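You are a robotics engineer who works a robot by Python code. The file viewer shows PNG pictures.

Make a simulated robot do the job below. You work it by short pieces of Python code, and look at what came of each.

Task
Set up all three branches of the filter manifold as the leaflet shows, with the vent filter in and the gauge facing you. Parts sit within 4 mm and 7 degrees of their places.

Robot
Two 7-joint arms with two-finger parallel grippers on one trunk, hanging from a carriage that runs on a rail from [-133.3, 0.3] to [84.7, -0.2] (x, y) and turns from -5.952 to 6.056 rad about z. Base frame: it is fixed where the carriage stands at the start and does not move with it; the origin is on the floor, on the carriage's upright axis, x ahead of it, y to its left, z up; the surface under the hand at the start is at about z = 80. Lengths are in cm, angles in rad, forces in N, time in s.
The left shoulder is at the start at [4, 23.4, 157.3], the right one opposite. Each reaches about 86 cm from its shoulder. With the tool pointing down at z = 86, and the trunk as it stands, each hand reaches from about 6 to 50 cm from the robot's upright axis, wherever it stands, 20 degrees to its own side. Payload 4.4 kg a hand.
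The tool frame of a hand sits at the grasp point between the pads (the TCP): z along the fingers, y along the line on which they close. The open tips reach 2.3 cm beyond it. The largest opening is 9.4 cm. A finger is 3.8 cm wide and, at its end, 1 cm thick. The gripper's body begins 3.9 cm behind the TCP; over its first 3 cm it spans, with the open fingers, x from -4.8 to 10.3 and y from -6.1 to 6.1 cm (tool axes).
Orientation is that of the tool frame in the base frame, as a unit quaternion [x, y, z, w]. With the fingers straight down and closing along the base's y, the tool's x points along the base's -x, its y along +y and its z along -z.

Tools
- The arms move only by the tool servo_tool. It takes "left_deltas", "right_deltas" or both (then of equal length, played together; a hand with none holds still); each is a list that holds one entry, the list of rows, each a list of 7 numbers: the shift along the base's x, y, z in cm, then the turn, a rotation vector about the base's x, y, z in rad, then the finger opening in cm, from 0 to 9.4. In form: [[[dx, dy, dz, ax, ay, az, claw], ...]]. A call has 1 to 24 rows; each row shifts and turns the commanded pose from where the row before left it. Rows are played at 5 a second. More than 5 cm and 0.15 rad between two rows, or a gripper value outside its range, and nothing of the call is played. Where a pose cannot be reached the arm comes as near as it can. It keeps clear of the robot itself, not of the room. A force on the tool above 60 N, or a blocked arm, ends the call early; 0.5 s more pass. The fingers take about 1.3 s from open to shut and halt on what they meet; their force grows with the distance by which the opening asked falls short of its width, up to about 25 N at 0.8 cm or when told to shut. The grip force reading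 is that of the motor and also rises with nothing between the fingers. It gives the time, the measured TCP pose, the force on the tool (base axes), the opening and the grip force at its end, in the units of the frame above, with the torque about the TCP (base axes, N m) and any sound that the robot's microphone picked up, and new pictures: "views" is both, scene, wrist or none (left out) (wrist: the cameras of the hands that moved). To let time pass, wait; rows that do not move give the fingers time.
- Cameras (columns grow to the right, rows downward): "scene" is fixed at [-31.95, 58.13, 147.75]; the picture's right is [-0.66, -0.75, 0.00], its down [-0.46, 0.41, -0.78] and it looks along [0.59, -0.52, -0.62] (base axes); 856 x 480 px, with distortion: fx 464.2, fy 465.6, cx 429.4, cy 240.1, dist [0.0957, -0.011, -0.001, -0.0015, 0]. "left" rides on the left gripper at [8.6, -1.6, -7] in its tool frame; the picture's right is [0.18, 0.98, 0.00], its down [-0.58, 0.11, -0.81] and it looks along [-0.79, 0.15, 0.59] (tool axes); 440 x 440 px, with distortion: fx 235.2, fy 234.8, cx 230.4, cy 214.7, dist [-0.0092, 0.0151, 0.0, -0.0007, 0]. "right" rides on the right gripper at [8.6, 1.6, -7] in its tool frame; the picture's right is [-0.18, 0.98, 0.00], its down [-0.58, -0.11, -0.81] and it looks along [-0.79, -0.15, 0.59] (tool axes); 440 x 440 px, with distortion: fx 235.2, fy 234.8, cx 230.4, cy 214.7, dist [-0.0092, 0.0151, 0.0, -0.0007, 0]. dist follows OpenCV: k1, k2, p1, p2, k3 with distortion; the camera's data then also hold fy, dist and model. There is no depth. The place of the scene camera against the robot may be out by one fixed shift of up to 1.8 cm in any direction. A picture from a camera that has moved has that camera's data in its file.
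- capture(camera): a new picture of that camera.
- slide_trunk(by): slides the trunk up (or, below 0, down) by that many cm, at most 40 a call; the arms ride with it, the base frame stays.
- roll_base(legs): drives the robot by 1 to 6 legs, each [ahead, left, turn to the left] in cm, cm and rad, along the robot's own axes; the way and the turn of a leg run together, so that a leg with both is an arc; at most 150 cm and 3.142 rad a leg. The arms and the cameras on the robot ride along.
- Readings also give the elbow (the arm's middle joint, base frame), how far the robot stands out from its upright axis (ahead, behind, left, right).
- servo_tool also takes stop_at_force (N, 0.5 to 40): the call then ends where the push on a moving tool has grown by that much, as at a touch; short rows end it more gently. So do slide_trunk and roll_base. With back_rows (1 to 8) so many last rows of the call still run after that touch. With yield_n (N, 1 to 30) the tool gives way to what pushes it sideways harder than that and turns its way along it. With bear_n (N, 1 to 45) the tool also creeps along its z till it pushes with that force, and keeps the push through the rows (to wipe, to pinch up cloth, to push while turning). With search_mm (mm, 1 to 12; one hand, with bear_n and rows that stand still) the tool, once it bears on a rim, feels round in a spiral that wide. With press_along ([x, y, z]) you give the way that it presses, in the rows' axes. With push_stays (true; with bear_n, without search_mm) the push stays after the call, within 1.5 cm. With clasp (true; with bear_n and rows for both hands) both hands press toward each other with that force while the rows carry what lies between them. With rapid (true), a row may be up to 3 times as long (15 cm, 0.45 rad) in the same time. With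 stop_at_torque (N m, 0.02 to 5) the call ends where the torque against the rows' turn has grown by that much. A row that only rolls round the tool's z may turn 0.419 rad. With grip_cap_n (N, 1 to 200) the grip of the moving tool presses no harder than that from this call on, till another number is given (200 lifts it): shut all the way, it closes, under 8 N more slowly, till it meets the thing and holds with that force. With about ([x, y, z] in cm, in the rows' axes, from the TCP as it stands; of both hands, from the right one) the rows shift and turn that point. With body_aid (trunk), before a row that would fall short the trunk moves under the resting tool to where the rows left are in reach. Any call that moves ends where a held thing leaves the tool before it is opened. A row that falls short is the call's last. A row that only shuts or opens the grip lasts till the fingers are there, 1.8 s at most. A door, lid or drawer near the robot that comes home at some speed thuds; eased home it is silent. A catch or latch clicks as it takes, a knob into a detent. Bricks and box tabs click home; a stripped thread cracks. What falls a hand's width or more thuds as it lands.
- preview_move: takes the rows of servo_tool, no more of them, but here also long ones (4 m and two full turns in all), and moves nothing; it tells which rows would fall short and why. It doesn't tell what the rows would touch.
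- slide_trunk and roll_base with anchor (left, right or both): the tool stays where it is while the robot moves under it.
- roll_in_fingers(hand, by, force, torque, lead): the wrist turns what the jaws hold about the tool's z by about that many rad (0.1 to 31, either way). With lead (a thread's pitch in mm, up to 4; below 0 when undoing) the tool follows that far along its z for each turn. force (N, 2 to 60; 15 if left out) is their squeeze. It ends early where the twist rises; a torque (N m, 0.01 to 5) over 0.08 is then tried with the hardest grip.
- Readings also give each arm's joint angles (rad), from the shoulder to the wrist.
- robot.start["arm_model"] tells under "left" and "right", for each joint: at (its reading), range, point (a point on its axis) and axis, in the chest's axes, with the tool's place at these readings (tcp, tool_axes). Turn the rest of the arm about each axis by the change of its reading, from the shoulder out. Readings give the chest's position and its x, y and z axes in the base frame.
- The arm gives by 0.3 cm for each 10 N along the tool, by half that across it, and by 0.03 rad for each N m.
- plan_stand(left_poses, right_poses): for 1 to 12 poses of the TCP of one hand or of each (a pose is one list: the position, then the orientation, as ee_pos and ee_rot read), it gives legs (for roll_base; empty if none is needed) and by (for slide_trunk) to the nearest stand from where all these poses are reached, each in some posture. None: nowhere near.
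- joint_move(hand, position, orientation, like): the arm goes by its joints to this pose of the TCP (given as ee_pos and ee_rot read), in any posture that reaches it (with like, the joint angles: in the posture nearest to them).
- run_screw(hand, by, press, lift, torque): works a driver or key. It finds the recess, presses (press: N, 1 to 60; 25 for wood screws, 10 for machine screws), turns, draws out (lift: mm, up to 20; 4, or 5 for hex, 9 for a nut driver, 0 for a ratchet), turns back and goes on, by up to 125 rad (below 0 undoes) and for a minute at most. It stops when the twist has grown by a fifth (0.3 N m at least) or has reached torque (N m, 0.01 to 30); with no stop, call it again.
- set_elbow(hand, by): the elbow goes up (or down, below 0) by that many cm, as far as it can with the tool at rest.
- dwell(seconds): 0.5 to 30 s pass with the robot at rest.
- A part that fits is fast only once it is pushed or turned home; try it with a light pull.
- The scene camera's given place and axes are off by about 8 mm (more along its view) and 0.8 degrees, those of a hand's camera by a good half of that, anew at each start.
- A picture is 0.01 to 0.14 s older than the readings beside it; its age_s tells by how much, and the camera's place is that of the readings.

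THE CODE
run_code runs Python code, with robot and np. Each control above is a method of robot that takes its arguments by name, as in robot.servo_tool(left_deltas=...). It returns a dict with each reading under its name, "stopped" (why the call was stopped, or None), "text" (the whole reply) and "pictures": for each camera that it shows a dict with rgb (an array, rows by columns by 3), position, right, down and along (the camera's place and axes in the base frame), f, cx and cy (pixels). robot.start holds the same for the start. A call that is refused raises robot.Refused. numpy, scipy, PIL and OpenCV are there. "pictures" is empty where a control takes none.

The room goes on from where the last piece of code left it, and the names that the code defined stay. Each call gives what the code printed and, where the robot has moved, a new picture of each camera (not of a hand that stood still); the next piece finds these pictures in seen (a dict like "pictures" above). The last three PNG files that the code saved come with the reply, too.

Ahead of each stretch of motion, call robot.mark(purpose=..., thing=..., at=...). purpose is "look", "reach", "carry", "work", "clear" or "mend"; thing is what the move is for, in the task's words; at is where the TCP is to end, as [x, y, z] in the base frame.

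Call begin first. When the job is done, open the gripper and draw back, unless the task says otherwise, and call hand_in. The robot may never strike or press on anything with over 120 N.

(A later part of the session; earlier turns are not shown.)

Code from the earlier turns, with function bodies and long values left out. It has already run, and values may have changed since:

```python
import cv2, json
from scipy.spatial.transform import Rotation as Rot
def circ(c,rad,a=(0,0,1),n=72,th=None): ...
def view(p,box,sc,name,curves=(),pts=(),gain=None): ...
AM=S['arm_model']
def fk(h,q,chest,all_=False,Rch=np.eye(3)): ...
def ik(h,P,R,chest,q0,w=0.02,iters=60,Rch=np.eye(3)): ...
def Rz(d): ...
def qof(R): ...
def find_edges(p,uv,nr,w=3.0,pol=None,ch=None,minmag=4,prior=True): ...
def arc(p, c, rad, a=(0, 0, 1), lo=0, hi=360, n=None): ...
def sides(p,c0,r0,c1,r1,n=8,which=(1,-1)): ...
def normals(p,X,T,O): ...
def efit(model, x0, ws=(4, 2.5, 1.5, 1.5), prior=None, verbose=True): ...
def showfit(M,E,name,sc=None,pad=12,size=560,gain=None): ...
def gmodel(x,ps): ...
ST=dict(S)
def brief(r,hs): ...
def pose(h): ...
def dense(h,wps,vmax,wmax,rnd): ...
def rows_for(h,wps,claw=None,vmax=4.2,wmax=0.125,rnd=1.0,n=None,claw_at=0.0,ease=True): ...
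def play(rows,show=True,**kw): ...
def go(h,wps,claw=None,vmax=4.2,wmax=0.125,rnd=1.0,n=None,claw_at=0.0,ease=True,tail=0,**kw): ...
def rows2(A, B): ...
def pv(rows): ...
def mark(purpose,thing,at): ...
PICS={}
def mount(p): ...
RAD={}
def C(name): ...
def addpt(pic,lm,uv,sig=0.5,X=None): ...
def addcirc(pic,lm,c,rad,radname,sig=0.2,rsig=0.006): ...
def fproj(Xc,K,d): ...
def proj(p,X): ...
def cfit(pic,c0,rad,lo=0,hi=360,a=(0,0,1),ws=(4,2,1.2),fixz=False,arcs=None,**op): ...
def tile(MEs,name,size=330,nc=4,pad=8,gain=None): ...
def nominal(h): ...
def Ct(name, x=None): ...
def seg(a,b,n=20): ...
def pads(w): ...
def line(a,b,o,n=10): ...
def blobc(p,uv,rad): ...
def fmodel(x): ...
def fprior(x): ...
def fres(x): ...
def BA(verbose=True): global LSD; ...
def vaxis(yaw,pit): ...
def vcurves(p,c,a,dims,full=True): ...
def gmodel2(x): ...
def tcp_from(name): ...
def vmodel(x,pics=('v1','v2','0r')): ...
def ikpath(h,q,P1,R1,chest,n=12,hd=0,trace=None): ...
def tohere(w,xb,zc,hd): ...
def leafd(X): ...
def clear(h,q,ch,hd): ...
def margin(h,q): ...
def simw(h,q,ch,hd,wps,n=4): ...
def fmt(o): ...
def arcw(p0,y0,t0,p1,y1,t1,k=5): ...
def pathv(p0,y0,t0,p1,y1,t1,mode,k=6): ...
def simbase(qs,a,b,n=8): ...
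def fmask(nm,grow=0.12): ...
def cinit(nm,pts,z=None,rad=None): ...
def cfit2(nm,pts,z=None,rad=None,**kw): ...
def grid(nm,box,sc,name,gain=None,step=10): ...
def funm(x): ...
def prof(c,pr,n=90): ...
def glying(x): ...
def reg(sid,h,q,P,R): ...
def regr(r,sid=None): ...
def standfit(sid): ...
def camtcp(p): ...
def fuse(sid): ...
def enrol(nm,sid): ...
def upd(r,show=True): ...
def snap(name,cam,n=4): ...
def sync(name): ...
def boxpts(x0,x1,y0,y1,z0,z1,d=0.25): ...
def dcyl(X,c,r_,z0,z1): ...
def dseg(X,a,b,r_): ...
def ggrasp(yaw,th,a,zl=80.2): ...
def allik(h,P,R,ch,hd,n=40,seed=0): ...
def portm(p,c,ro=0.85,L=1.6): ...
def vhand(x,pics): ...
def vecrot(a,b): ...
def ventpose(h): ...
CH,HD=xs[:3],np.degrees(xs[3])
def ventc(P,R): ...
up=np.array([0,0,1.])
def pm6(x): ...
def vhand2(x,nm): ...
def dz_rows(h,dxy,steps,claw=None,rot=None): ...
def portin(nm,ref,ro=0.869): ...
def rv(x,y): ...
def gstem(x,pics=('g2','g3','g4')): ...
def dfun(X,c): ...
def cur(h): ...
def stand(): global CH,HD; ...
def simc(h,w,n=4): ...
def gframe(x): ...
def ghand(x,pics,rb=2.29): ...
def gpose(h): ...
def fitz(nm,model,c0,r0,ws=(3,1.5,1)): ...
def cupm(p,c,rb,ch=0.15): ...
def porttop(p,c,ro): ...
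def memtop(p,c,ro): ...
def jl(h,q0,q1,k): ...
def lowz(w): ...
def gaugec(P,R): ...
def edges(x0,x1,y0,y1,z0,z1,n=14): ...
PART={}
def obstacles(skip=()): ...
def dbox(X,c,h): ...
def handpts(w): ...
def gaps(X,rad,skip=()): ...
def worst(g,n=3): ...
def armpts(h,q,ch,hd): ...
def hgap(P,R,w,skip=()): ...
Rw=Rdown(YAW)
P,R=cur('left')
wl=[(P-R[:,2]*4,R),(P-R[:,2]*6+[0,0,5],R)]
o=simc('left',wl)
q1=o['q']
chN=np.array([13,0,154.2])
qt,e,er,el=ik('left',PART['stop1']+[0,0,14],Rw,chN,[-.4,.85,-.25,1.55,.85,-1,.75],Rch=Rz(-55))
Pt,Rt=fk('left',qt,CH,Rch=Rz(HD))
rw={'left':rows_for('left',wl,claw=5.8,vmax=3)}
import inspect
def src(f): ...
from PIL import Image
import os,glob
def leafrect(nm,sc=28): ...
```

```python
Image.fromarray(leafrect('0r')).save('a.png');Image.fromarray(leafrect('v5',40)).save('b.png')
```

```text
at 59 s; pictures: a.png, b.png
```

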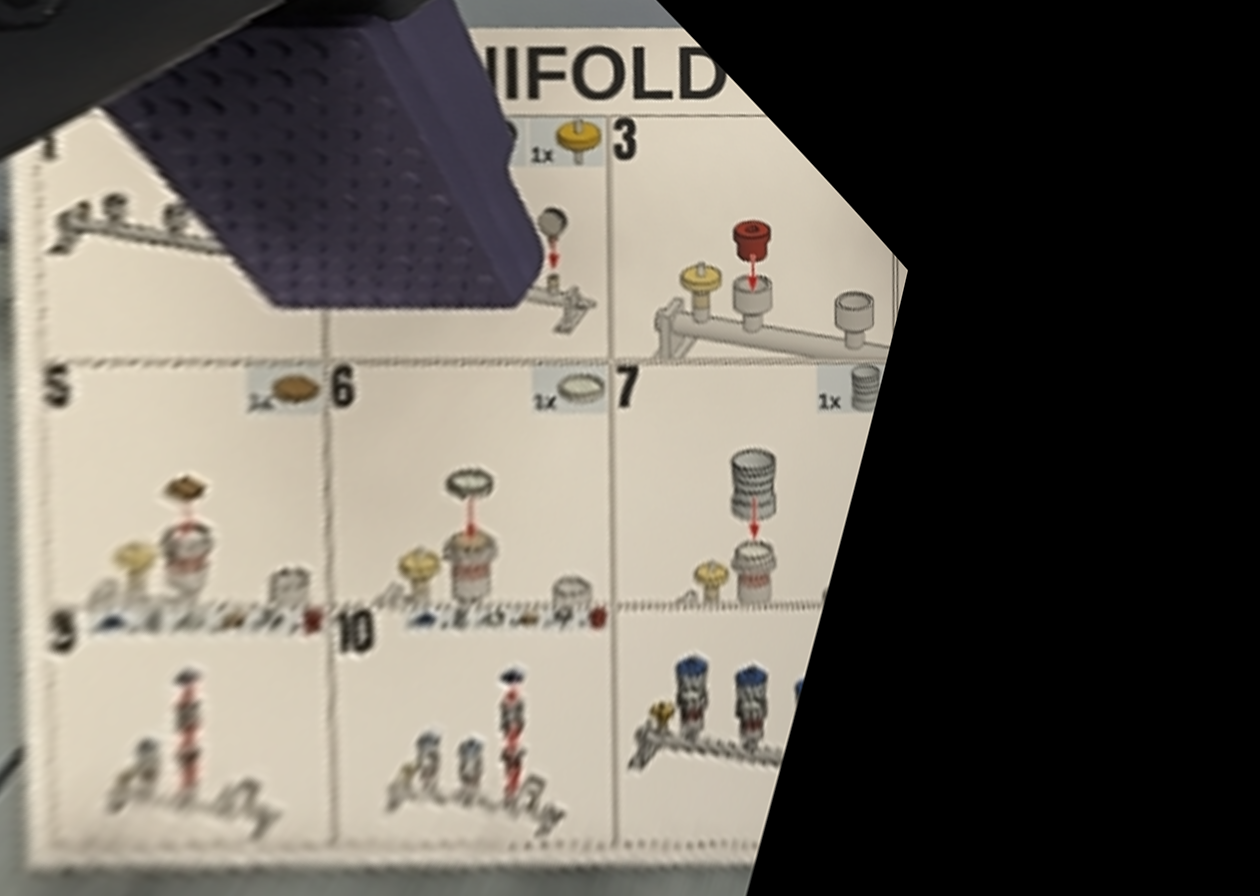

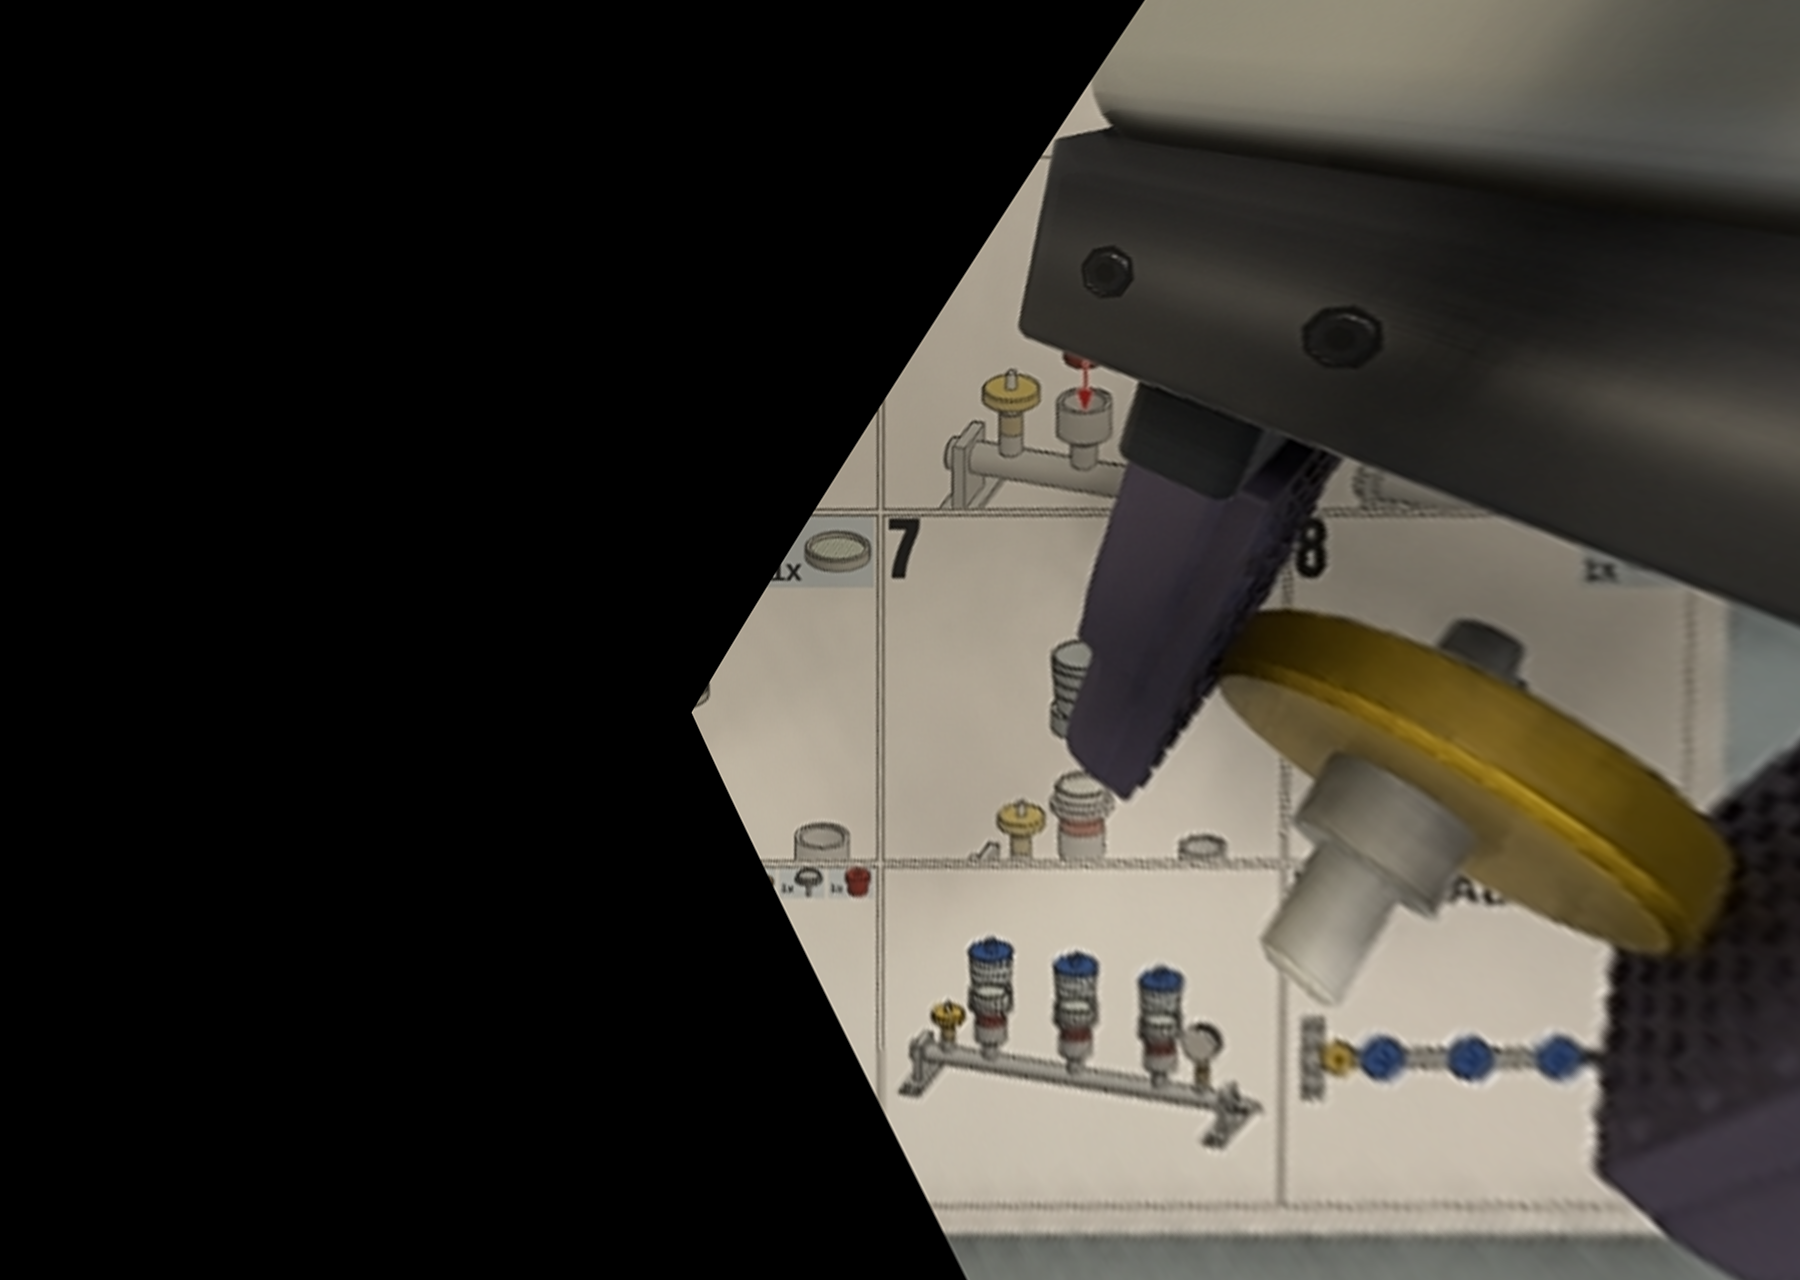

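```python
stand();print(CH,HD);q0=np.array(ST['left_joint angles'])
print(np.round(AM['left']['range'],2).tolist())
def jpath(q0,q1,ch,hd,n=24,w=5.8,show=False):
    G={};zs=[];Ps=[]
    for f in np.linspace(0,1,n+1):
        q=q0*(1-f)+f*q1;P,R,pts,_=fk('left',q,ch,True,Rz(hd));g=hgap(P,R,w);X,rad=armpts('left',q,ch,hd);g2=gaps(X,rad)
        for k in g: G[k]=min(G.get(k,99),g[k],g2[k])
        Ps.append(P)
        if show: print(round(f,2),np.round(P,1),np.round(R[:,2],2),np.round(pts[3]),worst(g,2))
    Ps=np.array(Ps);d=Ps[-1]-Ps[0];u=d/np.linalg.norm(d);off=np.linalg.norm((Ps-Ps[0])-np.outer((Ps-Ps[0])@u,u),axis=1).max()
    return G,Ps,off
# the hover pose over stop1 as seen from the stand (13,-55), mapped to the present stand
for xb in(13,18,23):
  for zt in(100,104,108):
    Pw=np.array([PART['stop1'][0]-3,PART['stop1'][1],zt]);(P1,R1),=tohere([(Pw,Rw)],xb,154.2,-55)
    q1,e,er,el=ik('left',P1,R1,CH,[-0.85,0.73,0.11,2.0,1.2,-1.09,1.5],Rch=Rz(HD))
    G,Ps,off=jpath(q0,q1,CH,HD);print(xb,zt,np.round(P1,1),np.round(q1,2),'e %.2f'%e,'minz %.1f off %.1f'%(Ps[:,2].min(),off),worst(G,4))
```

```text
[-45.98   0.11 154.18] -63.82285223689316
[[-1.15, 2.97], [-0.4, 2.57], [-2.57, 2.57], [0.03, 2.51], [-2.86, 2.86], [-2.01, 2.01], [-3.0, 3.0]]
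13 100 [  5.4   4.6 100. ] [-0.68  0.98 -0.09  1.84  0.78 -0.99  0.93] e 0.00 minz 94.0 off 12.8 gauge 0.1 brackets 4.0 tube 4.7 cup3 5.3
13 104 [  5.4   4.6 104. ] [-0.79  1.05  0.02  1.96  0.81 -1.03  0.99] e 0.00 minz 95.6 off 13.2 gauge 1.2 brackets 5.8 tube 6.4 cup3 7.3
13 108 [  5.4   4.6 108. ] [-0.93  1.1   0.17  2.06  0.86 -1.06  1.03] e 0.00 minz 96.9 off 13.9 gauge 3.1 brackets 7.7 tube 8.2 wall 8.3
18 100 [  0.5   5.4 100. ] [-0.74  0.94 -0.12  1.94  0.65 -1.01  1.05] e 0.00 minz 94.5 off 14.7 gauge 1.5 brackets 5.3 tube 5.7 cup3 8.0
18 104 [  0.5   5.4 104. ] [-0.85  1.   -0.01  2.07  0.68 -1.05  1.1 ] e 0.00 minz 96.1 off 15.2 gauge 3.6 brackets 7.5 tube 7.7 wall 8.3
18 108 [  0.5   5.4 108. ] [-0.98  1.06  0.12  2.18  0.73 -1.08  1.14] e 0.00 minz 97.3 off 15.8 gauge 4.9 wall 8.3 tube 9.2 brackets 9.4
23 100 [ -4.4   6.2 100. ] [-0.79  0.89 -0.16  2.03  0.52 -1.04  1.14] e 0.00 minz 95.0 off 16.5 gauge 4.2 tube 7.2 brackets 7.4 wall 8.3
23 104 [ -4.4   6.2 104. ] [-0.88  0.95 -0.07  2.16  0.55 -1.09  1.19] e 0.00 minz 96.6 off 16.8 gauge 4.9 wall 8.3 tube 9.1 brackets 9.4
23 108 [ -4.4   6.2 108. ] [-0.99  1.01  0.04  2.27  0.58 -1.12  1.24] e 0.00 minz 97.6 off 17.2 gauge 4.9 wall 8.3 tube 9.3 brackets 9.4
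at 59 s; pictures: none, as the robot has not moved
```

```python
Pw=np.array([PART['stop1'][0]-3,PART['stop1'][1],104.]);(P1,R1),=tohere([(Pw,Rw)],22,154.2,-55)
q1,e,er,el=ik('left',P1,R1,CH,[-0.85,0.73,0.11,2.0,1.2,-1.09,1.5],Rch=Rz(HD))
G,Ps,off=jpath(q0,q1,CH,HD,show=True);print(P1,q1,worst(G,4),off)
if min(G.values())>4.3:
    mark('reach','stopper for branch 1',P1)
    try:
        r=upd(robot.joint_move(hand='left',position=[float(v) for v in P1],orientation=[float(v) for v in qof(R1)],like=[float(v) for v in q1]),False);brief(r,['left','right'])
    except robot.Refused as e_: print('refused',e_)
```

```text
0.0 [-11.5 -13.4 100.9] [ 0.56  0.65 -0.51] [  0. -12. 131.] gauge 4.9 brackets 10.3
0.04 [-14.  -12.   99.7] [ 0.48  0.66 -0.57] [ -0. -10. 130.] gauge 5.5 brackets 9.4
0.08 [-16.4 -10.8  98.8] [ 0.39  0.67 -0.63] [ -0.  -8. 128.] gauge 4.9 brackets 9.5
0.12 [-18.5  -9.7  98.1] [ 0.3   0.68 -0.67] [ -1.  -6. 127.] gauge 5.8 tube 9.1
0.17 [-20.4  -8.7  97.6] [ 0.21  0.68 -0.71] [ -1.  -4. 126.] gauge 7.3 tube 9.1
0.21 [-21.9  -7.8  97.2] [ 0.12  0.67 -0.74] [ -1.  -1. 125.] gauge 8.8 tube 9.3
0.25 [-23.2  -7.1  97. ] [ 0.03  0.65 -0.76] [ -1.   1. 124.] gauge 8.0 tube 9.5
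0.29 [-24.1  -6.4  96.8] [-0.05  0.63 -0.78] [ -2.   3. 124.] gauge 7.3 tube 9.7
0.33 [-24.8  -5.8  96.7] [-0.12  0.6  -0.79] [ -2.   6. 123.] gauge 7.3 tube 9.8
0.38 [-25.   -5.2  96.6] [-0.18  0.56 -0.8 ] [ -2.   8. 123.] gauge 7.8 tube 9.7
0.42 [-25.   -4.6  96.6] [-0.24  0.53 -0.82] [ -2.  10. 123.] gauge 8.8 tube 9.6
0.46 [-24.7  -4.   96.5] [-0.28  0.48 -0.83] [ -3.  12. 123.] gauge 9.3 tube 9.6
0.5 [-24.1  -3.4  96.6] [-0.31  0.44 -0.84] [ -3.  15. 124.] gauge 8.3 tube 9.7
0.54 [-23.2  -2.7  96.6] [-0.33  0.39 -0.86] [ -3.  17. 124.] gauge 7.5 tube 9.5
0.58 [-22.1  -2.   96.7] [-0.34  0.35 -0.87] [ -3.  19. 125.] gauge 7.3 tube 9.1
0.62 [-20.7  -1.2  96.9] [-0.34  0.3  -0.89] [ -3.  21. 126.] gauge 6.4 tube 9.1
0.67 [-19.1  -0.4  97.2] [-0.33  0.26 -0.91] [ -3.  23. 127.] gauge 5.4 brackets 9.2
0.71 [-17.4   0.5  97.5] [-0.31  0.22 -0.92] [ -3.  25. 128.] gauge 6.0 brackets 9.3
0.75 [-15.6   1.5  98. ] [-0.28  0.18 -0.94] [ -3.  26. 129.] gauge 6.9 brackets 10.3
0.79 [-13.6   2.4  98.6] [-0.25  0.15 -0.96] [ -3.  28. 130.] gauge 8.2 brackets 11.8
0.83 [-11.6   3.3  99.4] [-0.21  0.11 -0.97] [ -3.  29. 132.] gauge 8.1 brackets 12.4
0.88 [ -9.5   4.1 100.3] [-0.16  0.08 -0.98] [ -3.  31. 133.] gauge 7.7 brackets 13.0
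0.92 [ -7.5   4.9 101.4] [-0.11  0.05 -0.99] [ -3.  32. 135.] gauge 8.4 cup3 12.6
0.96 [ -5.4   5.5 102.6] [-0.05  0.03 -1.  ] [ -3.  33. 136.] gauge 9.5 cup3 12.7
1.0 [ -3.4   6.  104. ] [-0.  0. -1.] [ -2.  33. 138.] gauge 10.7 cup3 13.4
[ -3.45   6.03 104.  ] [-0.88  0.96 -0.06  2.14  0.57 -1.08  1.17] gauge 4.9 wall 8.3 tube 9.1 brackets 9.2 16.518124036528043
t 63.1 stopped=None
 left pos [-3.41, 5.98, 104.06] F [0.4, 0.1, 0.2] T [-0.01, 0.01, 0.01] w 5.78 gf 0.0 q [-0.88, 0.95, -0.04, 2.14, 0.58, -1.09, 1.15] el [-2.0, 34.0, 138.0]
 right pos [-64.89, -7.88, 108.97] F [0.2, 0.0, 0.1] T [0.02, 0.0, 0.01] w 5.33 gf 0.1 q [-1.0, 0.4, -0.66, 2.37, -0.74, -1.6, 2.15] el [-89.0, 6.0, 133.0] chest [-46.11, 0.16, 154.13]
at 63 s; pictures: scene, left
```

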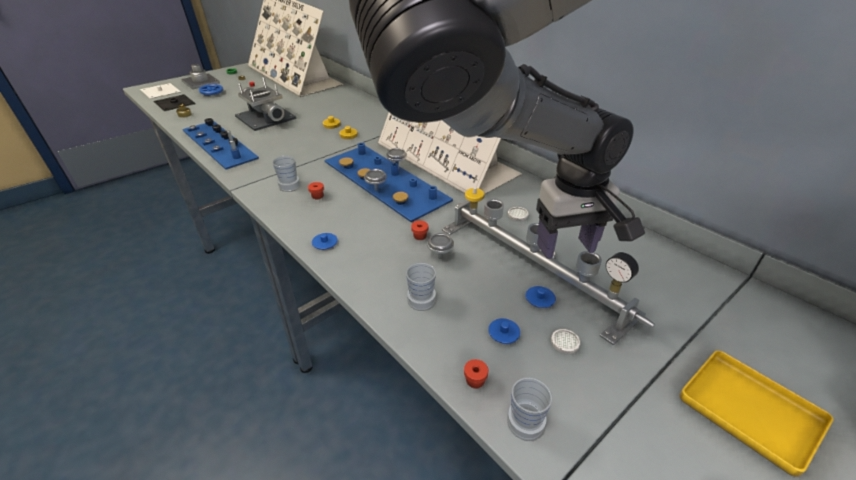

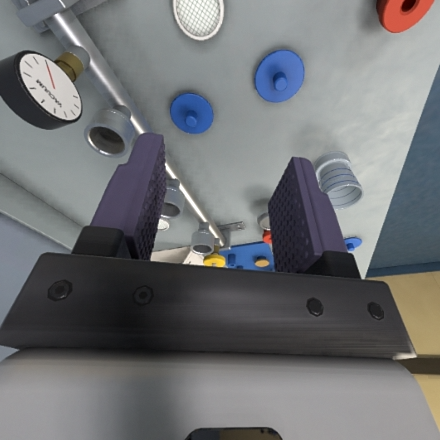

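```python
snap('g14','left');snap('r4','right')
Image.fromarray(cv2.resize(PICS['r4']['rgb'],None,fx=2,fy=2,interpolation=cv2.INTER_CUBIC)).save('a.png')
Image.fromarray(cv2.resize(PICS['g14']['rgb'],None,fx=2,fy=2,interpolation=cv2.INTER_CUBIC)).save('b.png')
p=C('r4');print(p['position'],p['along']);print(cur('right'))
qs={h:np.array(ST[h+'_joint angles']) for h in('left','right')}
print(simbase(qs,(-46,154.2,-63.8),(13,154.2,-55)))
for f in np.linspace(0,1,7):
    ch=np.array([-46+59*f,0.1,154.2]);hd=-63.8+8.8*f
    print([np.round(fk(h,qs[h],ch,Rch=Rz(hd))[0],1).tolist() for h in qs])
```

```text
[-55.64  -2.48 111.61] [-0.85 -0.49 -0.2 ]
(array([-64.88,  -7.96, 109.  ]), array([[ 0.71,  0.62, -0.33],
       [ 0.56, -0.79, -0.26],
       [-0.42,  0.  , -0.91]]))
[[39.5, 30.8], [16.6, 39.8]]
[[-3.3, 6.1, 104.1], [-64.9, -8.0, 109.1]]
[[6.3, 7.1, 104.1], [-54.8, -8.5, 109.1]]
[[16.0, 8.2, 104.1], [-44.8, -9.0, 109.1]]
[[25.6, 9.3, 104.1], [-34.7, -9.4, 109.1]]
[[35.2, 10.4, 104.1], [-24.6, -9.9, 109.1]]
[[44.7, 11.5, 104.1], [-14.5, -10.4, 109.1]]
[[54.3, 12.5, 104.1], [-4.4, -10.8, 109.1]]
at 63 s; pictures: a.png, b.png
```

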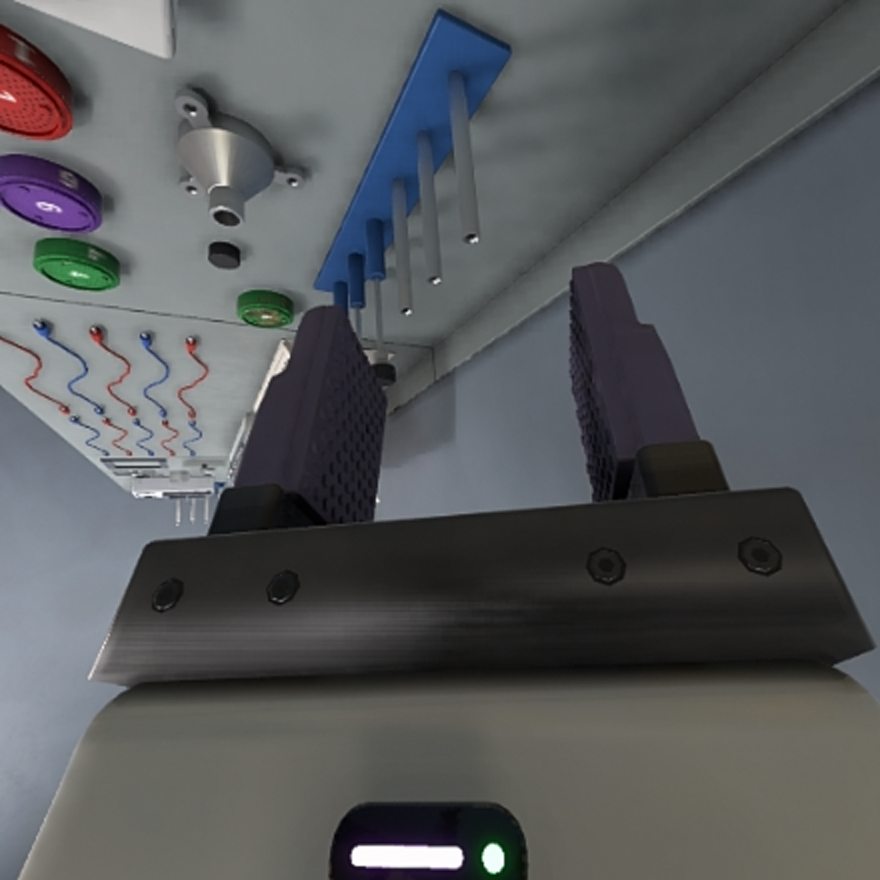

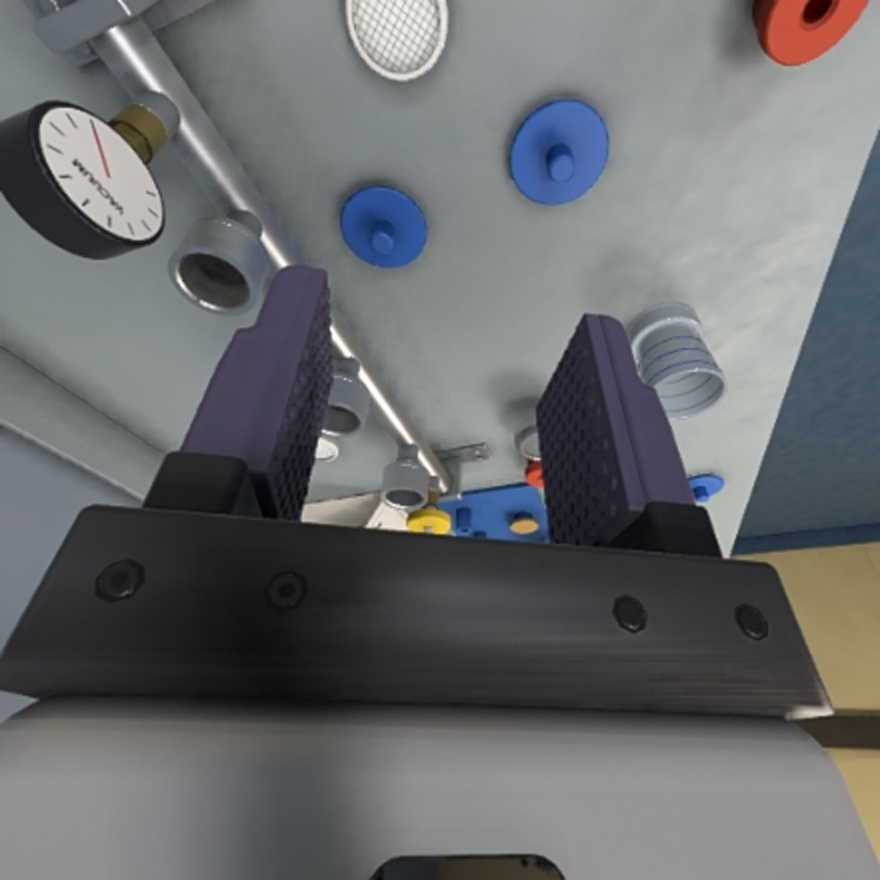

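```python
def rail(x,dh=0):
    stand();d=x-CH[0];a=np.radians(HD)+dh/2
    r_=upd(robot.roll_base(legs=[[float(d*np.cos(a)),float(-d*np.sin(a)),float(dh)]]),False);brief(r_,['left','right']);print(r_['robot x, y, heading']);return r_
mark('reach','stopper for branch 1',[54.3,12.5,104])
r=rail(13,0.154)
snap('g15','left');snap('s13','scene')
def big(nm,f='a.png',k=2,gain=None):
    im=PICS[nm]['rgb']
    if gain: im=(255*(im/255.)**gain).astype(np.uint8)
    Image.fromarray(cv2.resize(im,None,fx=k,fy=k,interpolation=cv2.INTER_CUBIC)).save(f)
big('g15');print(stand(),cur('left'))
```

```text
t 66.5 stopped=None
 left pos [54.31, 12.12, 103.99] F [0.5, -0.2, -0.1] T [0.05, 0.04, 0.03] w 5.78 gf 0.1 q [-0.88, 0.95, -0.04, 2.14, 0.58, -1.09, 1.15] el [51.0, 40.0, 138.0]
 right pos [-4.35, -10.7, 109.09] F [0.1, 0.8, -0.4] T [-0.01, 0.03, -0.01] w 5.33 gf 0.0 q [-1.0, 0.4, -0.66, 2.37, -0.74, -1.61, 2.15] el [-31.0, -0.0, 133.0] chest [13.03, 0.02, 154.14]
[13.34, -0.01, -0.965]
(array([ 13.08,  -0.02, 154.15]), np.float64(-55.34803211274957)) (array([ 54.3 ,  12.12, 104.03]), array([[-0.94,  0.35, -0.  ],
       [ 0.35,  0.94,  0.  ],
       [ 0.  , -0.  , -1.  ]]))
at 67 s; pictures: scene, right, left, a.png
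```

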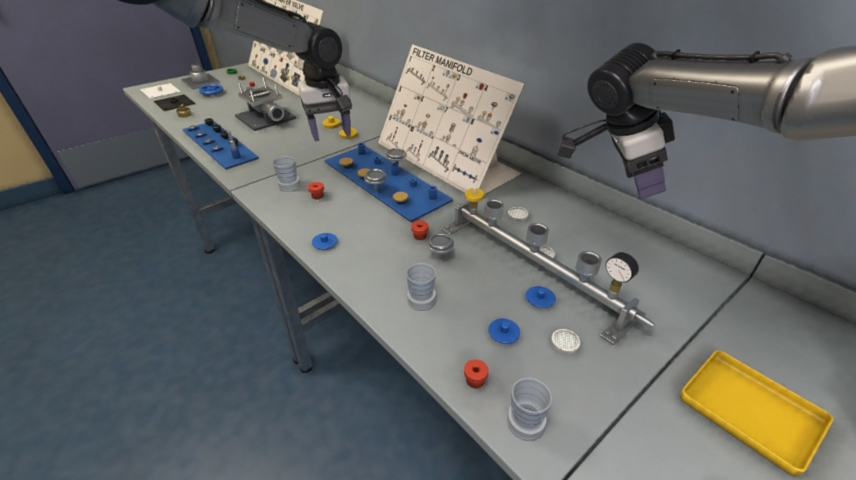

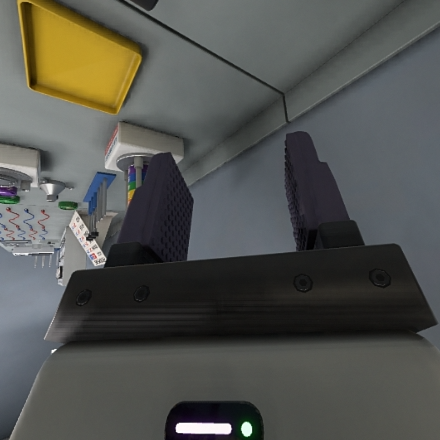

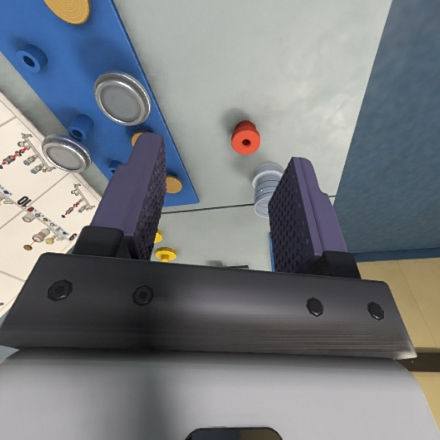

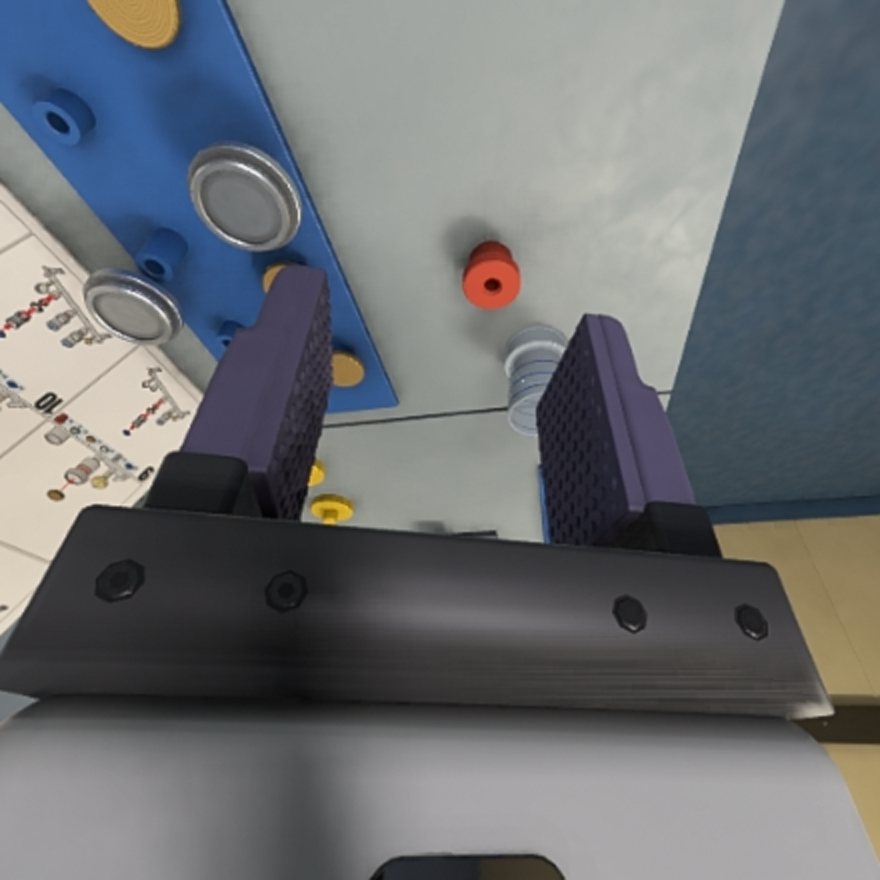

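```python
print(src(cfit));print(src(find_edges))
c,rad,M,E=cfit('g15',PART['stop1'],RAD['stop'],lo=70,hi=290,fixz=True,ws=(3,1.5,1))
ME=[(M,E)]
p=C('g15')
ims=[]
for k in('stop1','baseB','baseA'):
    uv=proj(p,PART[k]);ims.append(view(p,(uv[0]-36,uv[1]-36,uv[0]+36,uv[1]+36),8,None,[circ(PART[k],1.97 if k=='stop1' else 2.45,n=24)])[:570,:570])
Image.fromarray(np.hstack([cv2.copyMakeBorder(i,0,570-i.shape[0],0,570-i.shape[1],0) for i in ims])).save('a.png');tile(ME,'b.png',size=500)
```

```text
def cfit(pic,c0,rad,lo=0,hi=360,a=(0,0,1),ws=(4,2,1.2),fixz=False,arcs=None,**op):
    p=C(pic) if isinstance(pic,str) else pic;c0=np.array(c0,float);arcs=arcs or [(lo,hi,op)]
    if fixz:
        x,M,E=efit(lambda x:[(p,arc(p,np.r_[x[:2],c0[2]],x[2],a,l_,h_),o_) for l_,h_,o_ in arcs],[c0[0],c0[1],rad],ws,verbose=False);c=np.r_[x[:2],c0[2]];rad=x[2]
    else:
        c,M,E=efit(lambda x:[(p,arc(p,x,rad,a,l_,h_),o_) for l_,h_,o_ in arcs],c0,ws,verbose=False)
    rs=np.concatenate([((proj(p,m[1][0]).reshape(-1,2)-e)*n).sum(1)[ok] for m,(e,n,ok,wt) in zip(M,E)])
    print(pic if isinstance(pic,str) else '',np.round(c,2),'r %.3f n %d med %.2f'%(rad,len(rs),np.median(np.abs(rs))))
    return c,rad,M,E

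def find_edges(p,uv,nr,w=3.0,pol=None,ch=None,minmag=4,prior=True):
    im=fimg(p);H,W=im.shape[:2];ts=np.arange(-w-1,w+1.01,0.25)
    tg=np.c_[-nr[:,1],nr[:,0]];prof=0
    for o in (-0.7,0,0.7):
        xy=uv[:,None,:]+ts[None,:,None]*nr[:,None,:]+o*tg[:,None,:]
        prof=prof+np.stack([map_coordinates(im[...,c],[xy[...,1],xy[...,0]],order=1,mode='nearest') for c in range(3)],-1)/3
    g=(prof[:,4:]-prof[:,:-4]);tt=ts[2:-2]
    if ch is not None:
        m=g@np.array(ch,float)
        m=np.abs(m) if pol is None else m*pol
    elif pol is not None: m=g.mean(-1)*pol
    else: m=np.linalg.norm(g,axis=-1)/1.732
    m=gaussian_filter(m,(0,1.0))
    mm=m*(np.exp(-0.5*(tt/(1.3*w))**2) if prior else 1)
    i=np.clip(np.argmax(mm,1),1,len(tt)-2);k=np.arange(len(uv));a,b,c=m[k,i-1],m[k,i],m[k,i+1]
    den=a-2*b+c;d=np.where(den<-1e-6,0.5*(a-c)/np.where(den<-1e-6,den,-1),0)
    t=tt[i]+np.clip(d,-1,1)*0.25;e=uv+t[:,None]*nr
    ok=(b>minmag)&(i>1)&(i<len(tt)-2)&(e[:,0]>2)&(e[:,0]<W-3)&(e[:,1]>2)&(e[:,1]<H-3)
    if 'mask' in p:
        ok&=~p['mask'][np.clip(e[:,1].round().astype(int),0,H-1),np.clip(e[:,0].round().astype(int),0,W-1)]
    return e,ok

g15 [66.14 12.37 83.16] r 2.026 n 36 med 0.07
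at 67 s; pictures: a.png, b.png
```

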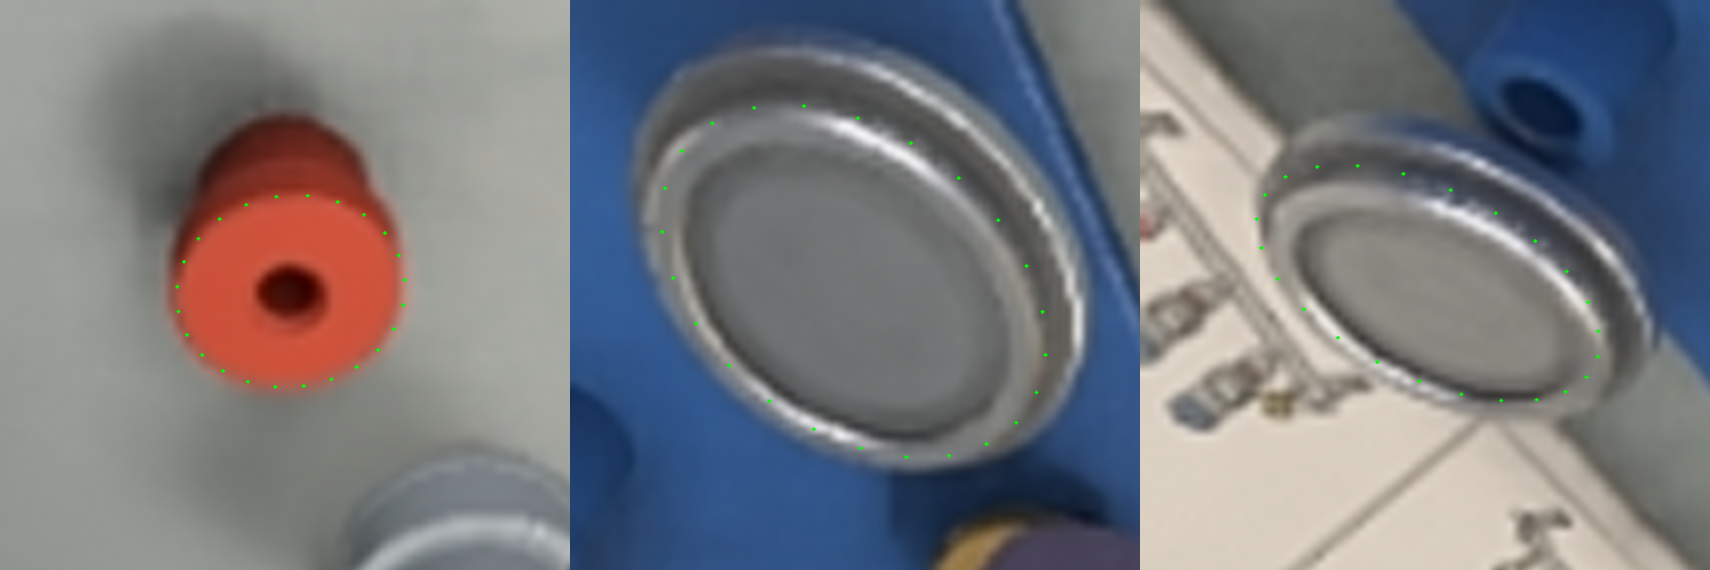

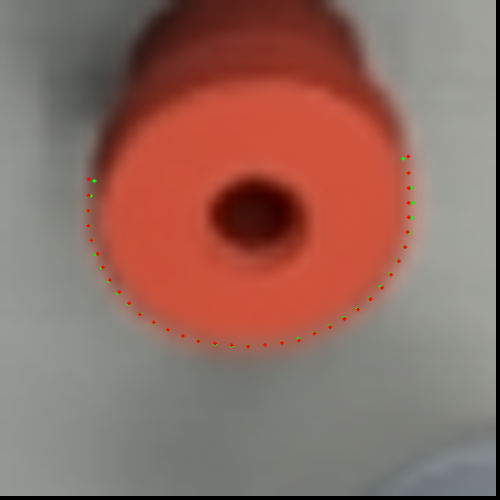

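```python
RED=np.array([1,-.5,-.5])
def stopm(p,c,r1,tf,r2,r3,zb=79.95):
    c=np.array(c);cb=np.r_[c[:2],zb]
    return [(p,arc(p,c,r1,up,95,265,n=24),dict(ch=[0,.6,.4],pol=1)),(p,sides(p,c-up*.15,r1,c-up*(tf-.15),r1,4),dict(ch=[0,.6,.4],pol=1)),
      (p,arc(p,c-up*tf,r1,up,-40,40,n=10),dict(ch=[1,0,0],pol=-1,minmag=1.5)),(p,arc(p,c,r1,up,-50,50,n=10),dict(ch=[1,0,0],pol=-1)),
      (p,arc(p,cb,r3,up,-70,70,n=14),dict(ch=[0,.6,.4],pol=1)),(p,sides(p,cb+up*.15,r3,cb+up*.9,r2,4),dict(ch=[0,.6,.4],pol=1))]
ME=[]
for nm,k in(('g15','stop1'),('s13','stop3'),('s13','stop2'),('s13','stop1')):
    p=C(nm);x,M,E=efit(lambda x:stopm(p,x[:3],2.0 if nm!='g15' else x[5],x[3],x[4],x[4]),np.r_[PART[k],1.1,1.55,2.0],ws=(2,1.5,1,1),prior=lambda x:[(x[2]-83.1)/.3,(x[5]-2)/.1]);ME.append((M,E))
tile(ME,'a.png',size=420)
for nm in PICS:
    if PICS[nm]['cam']=='scene': continue
    p=C(nm)
    for k in('stop1','stop2','stop3'):
        d=PART[k]-p['position'];uv=proj(p,PART[k])
        if d@p['along']>0 and 15<uv[0]<425 and 15<uv[1]<260 and np.linalg.norm(d)<30: print(nm,k,np.round(np.linalg.norm(d)),np.round(np.degrees(np.arcsin(-d[2]/np.linalg.norm(d)))),np.round(uv))
```

```text
fit [66.469, 12.35, 82.781, 1.025, 1.669, 2.028] | n,med px [(24, 0.05), (8, 0.2), (10, 0.09), (10, 0.13), (14, 0.2), (6, 0.69)]
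fit [-0.843, 21.657, 82.715, 1.08, 1.689, 2.0] | n,med px [(24, 0.06), (8, 0.15), (10, 0.16), (10, 0.07), (14, 0.25), (8, 0.57)]
fit [35.42, 3.123, 82.845, 1.015, 1.614, 2.0] | n,med px [(24, 0.24), (8, 0.28), (10, 0.1), (10, 0.11), (14, 0.12), (8, 0.13)]
fit [66.461, 12.294, 82.979, 0.979, 1.575, 2.0] | n,med px [(24, 0.16), (8, 0.12), (10, 0.25), (10, 0.12), (14, 0.1), (8, 0.11)]
at 67 s; pictures: a.png
```

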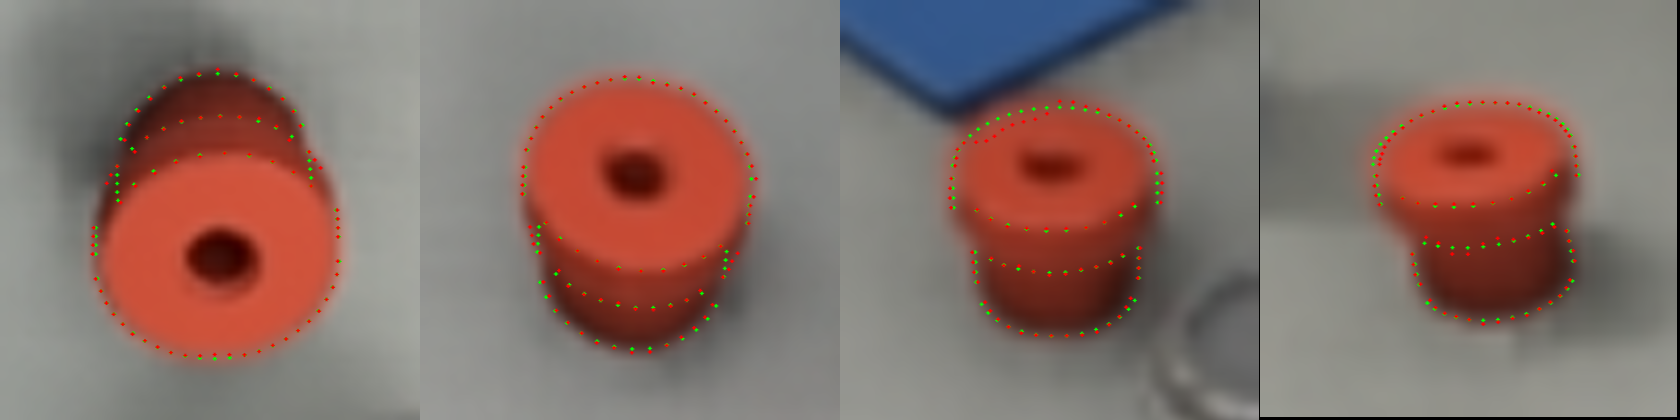

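```python
def chk(h,wps,w,skip=(),vmax=4.2,wmax=.125,rnd=1.0,held=None):
    # clearance along the smoothed path (hand, forearm, held part) and the predicted posture
    stand();B,idx=dense(h,wps,vmax,wmax,rnd);q=np.array(ST[h+'_joint angles']);G={};GA={};mg=9;em=0;Hh=handpts(w)
    if held is not None: Hh=np.vstack([Hh,held])
    for b in np.vstack([B[::10],B[-1:]]):
        R=Rot.from_quat(b[3:]).as_matrix();g=gaps(b[:3]+Hh@R.T,0,skip);q,e,er,el=ik(h,b[:3],R,CH,q,Rch=Rz(HD));em=max(em,e);mg=min(mg,margin(h,q)[0])
        X,rad=armpts(h,q,CH,HD);ga=gaps(X,rad,skip)
        for k in g: G[k]=min(G.get(k,99),g[k]);GA[k]=min(GA.get(k,99),ga[k])
    print('hand:',worst(G,4),'| arm:',worst(GA,2),'| q',np.round(q,2),'marg %.2f err %.2f rows %.0f'%(mg,em,(len(B)-1)/20));return G,GA,em
PART['stop1']=np.array([66.3,12.35,82.98]);cur('left')
Pg=np.r_[PART['stop1'][:2],84.5];wps=[(Pg+[0,0,5.5],Rw),(Pg,Rw)]
G,GA,em=chk('left',wps,5.8)
if pv({'left':rows_for('left',wps)}) and min(G.values())>.5:
    mark('reach','stopper for branch 1',Pg);r=go('left',wps,claw=5.8)
    snap('g16','left');big('g16');print(cur('left'))
```

```text
hand: stop1 0.9 fun1 2.6 baseB 7.6 fritB 8.0 | arm: fun1 9.3 stop1 11.9 | q [-0.27  0.72 -0.35  1.15  0.83 -0.77  0.57] marg 0.27 err 0.00 rows 6
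preview: every row is in reach
t 68.7 stopped=None
 left pos [66.28, 12.33, 84.59] F [-0.4, 0.1, 0.0] T [0.01, -0.02, 0.02] w 5.78 gf 0.1 q [-0.27, 0.72, -0.34, 1.16, 0.82, -0.78, 0.56] el [52.0, 27.0, 126.0]
 left joints allow a turn about the tool's z of: [6.283, -4.363] chest [13.12, 0.12, 154.11]
(array([66.24, 12.34, 84.63]), array([[-0.94,  0.35, -0.  ],
       [ 0.35,  0.94, -0.  ],
       [ 0.  , -0.  , -1.  ]]))
at 69 s; pictures: scene, left, a.png
```

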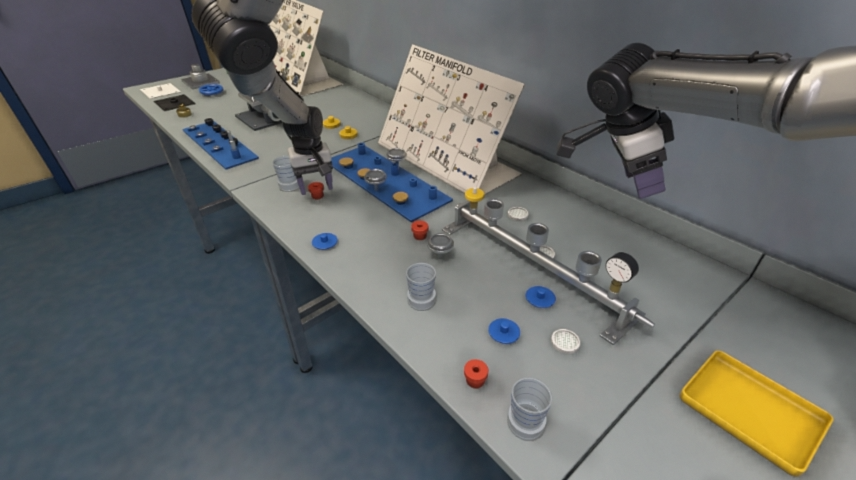

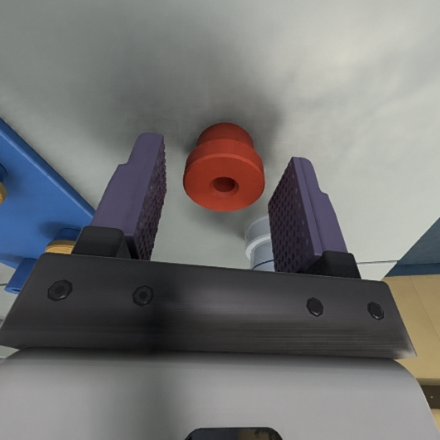

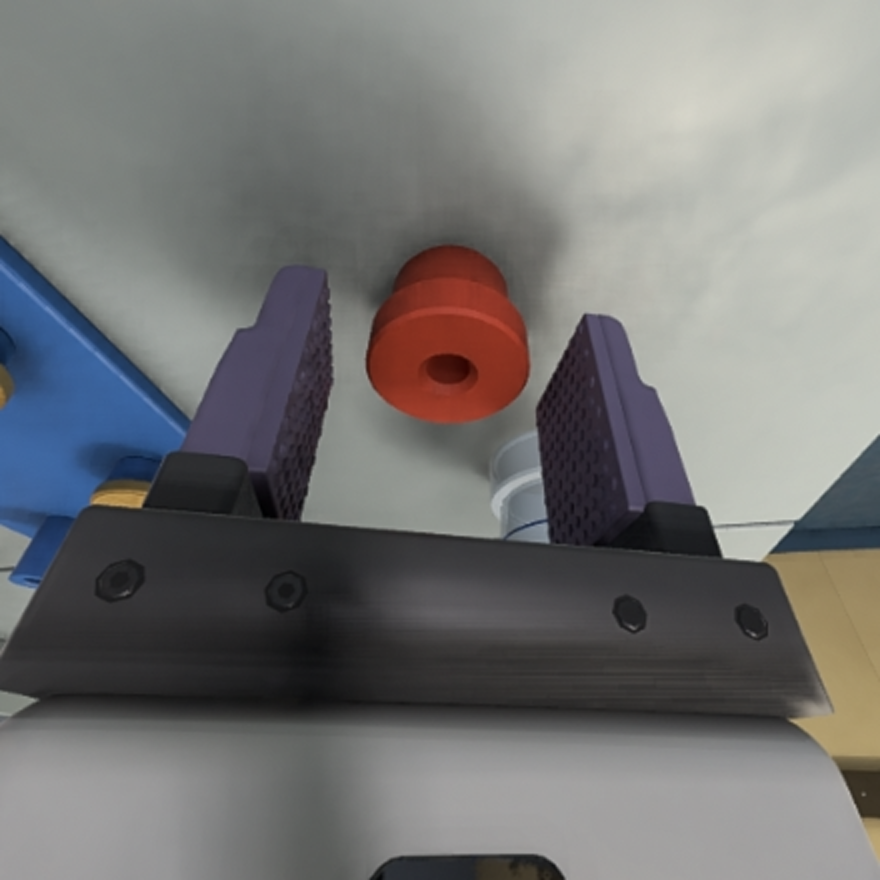

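```python
def stopm2(p,c,r1,tf,r3,H,a=up):
    c=np.array(c);cb=c-a*H;G_=[0,.6,.4]
    return [(p,arc(p,c-a*.03,r1,a,100,260,n=30),dict(ch=G_,pol=1)),(p,sides(p,c-a*.15,r1,c-a*(tf-.15),r1,5),dict(ch=G_,pol=1)),
      (p,arc(p,c-a*tf,r1,a,-35,35,n=10),dict(ch=[1,0,0],pol=-1,minmag=1.5)),(p,arc(p,c-a*.03,r1,a,-50,50,n=12),dict(ch=[1,0,0],pol=-1,minmag=1.5)),
      (p,arc(p,cb,r3-.1,a,-60,60,n=14),dict(ch=G_,pol=1))]
p=C('g16');p5=C('g15')
x,M,E=efit(lambda x:stopm2(p,x[:3],x[3],x[4],x[5],x[6])+stopm2(p5,x[:3],x[3],x[4],x[5],x[6])[:1],np.r_[PART['stop1'],2.0,1.0,1.6,3.0],ws=(5,2.5,1.5,1),prior=lambda x:[(x[2]-x[6]-79.97)/.1])
P,R=tcp_from('g16');print('in tool',R.T@(x[:3]-P),P)
t=Ct('g16');hw=5.78/2
tips=[seg([-1.9,s*hw,2.3],[1.9,s*hw,2.3],9) for s in(1,-1)]
a=view(p,(170,110,280,220),6,None,[np.vstack([m[1][0] for m in M[:5]])],np.vstack([e[0][e[2]] for e in E[:5]]))
b=view(t,(120,120,330,230),6,None,tips,gain=.7)
Image.fromarray(np.hstack([a,b])).save('a.png')
```

```text
fit [66.171, 12.411, 83.206, 1.998, 1.04, 1.663, 3.033] | n,med px [(30, 0.07), (10, 0.08), (10, 0.07), (12, 0.05), (14, 0.08), (30, 0.08)]
in tool [0.06 0.03 1.42] [66.22 12.36 84.62]
at 69 s; pictures: a.png
```

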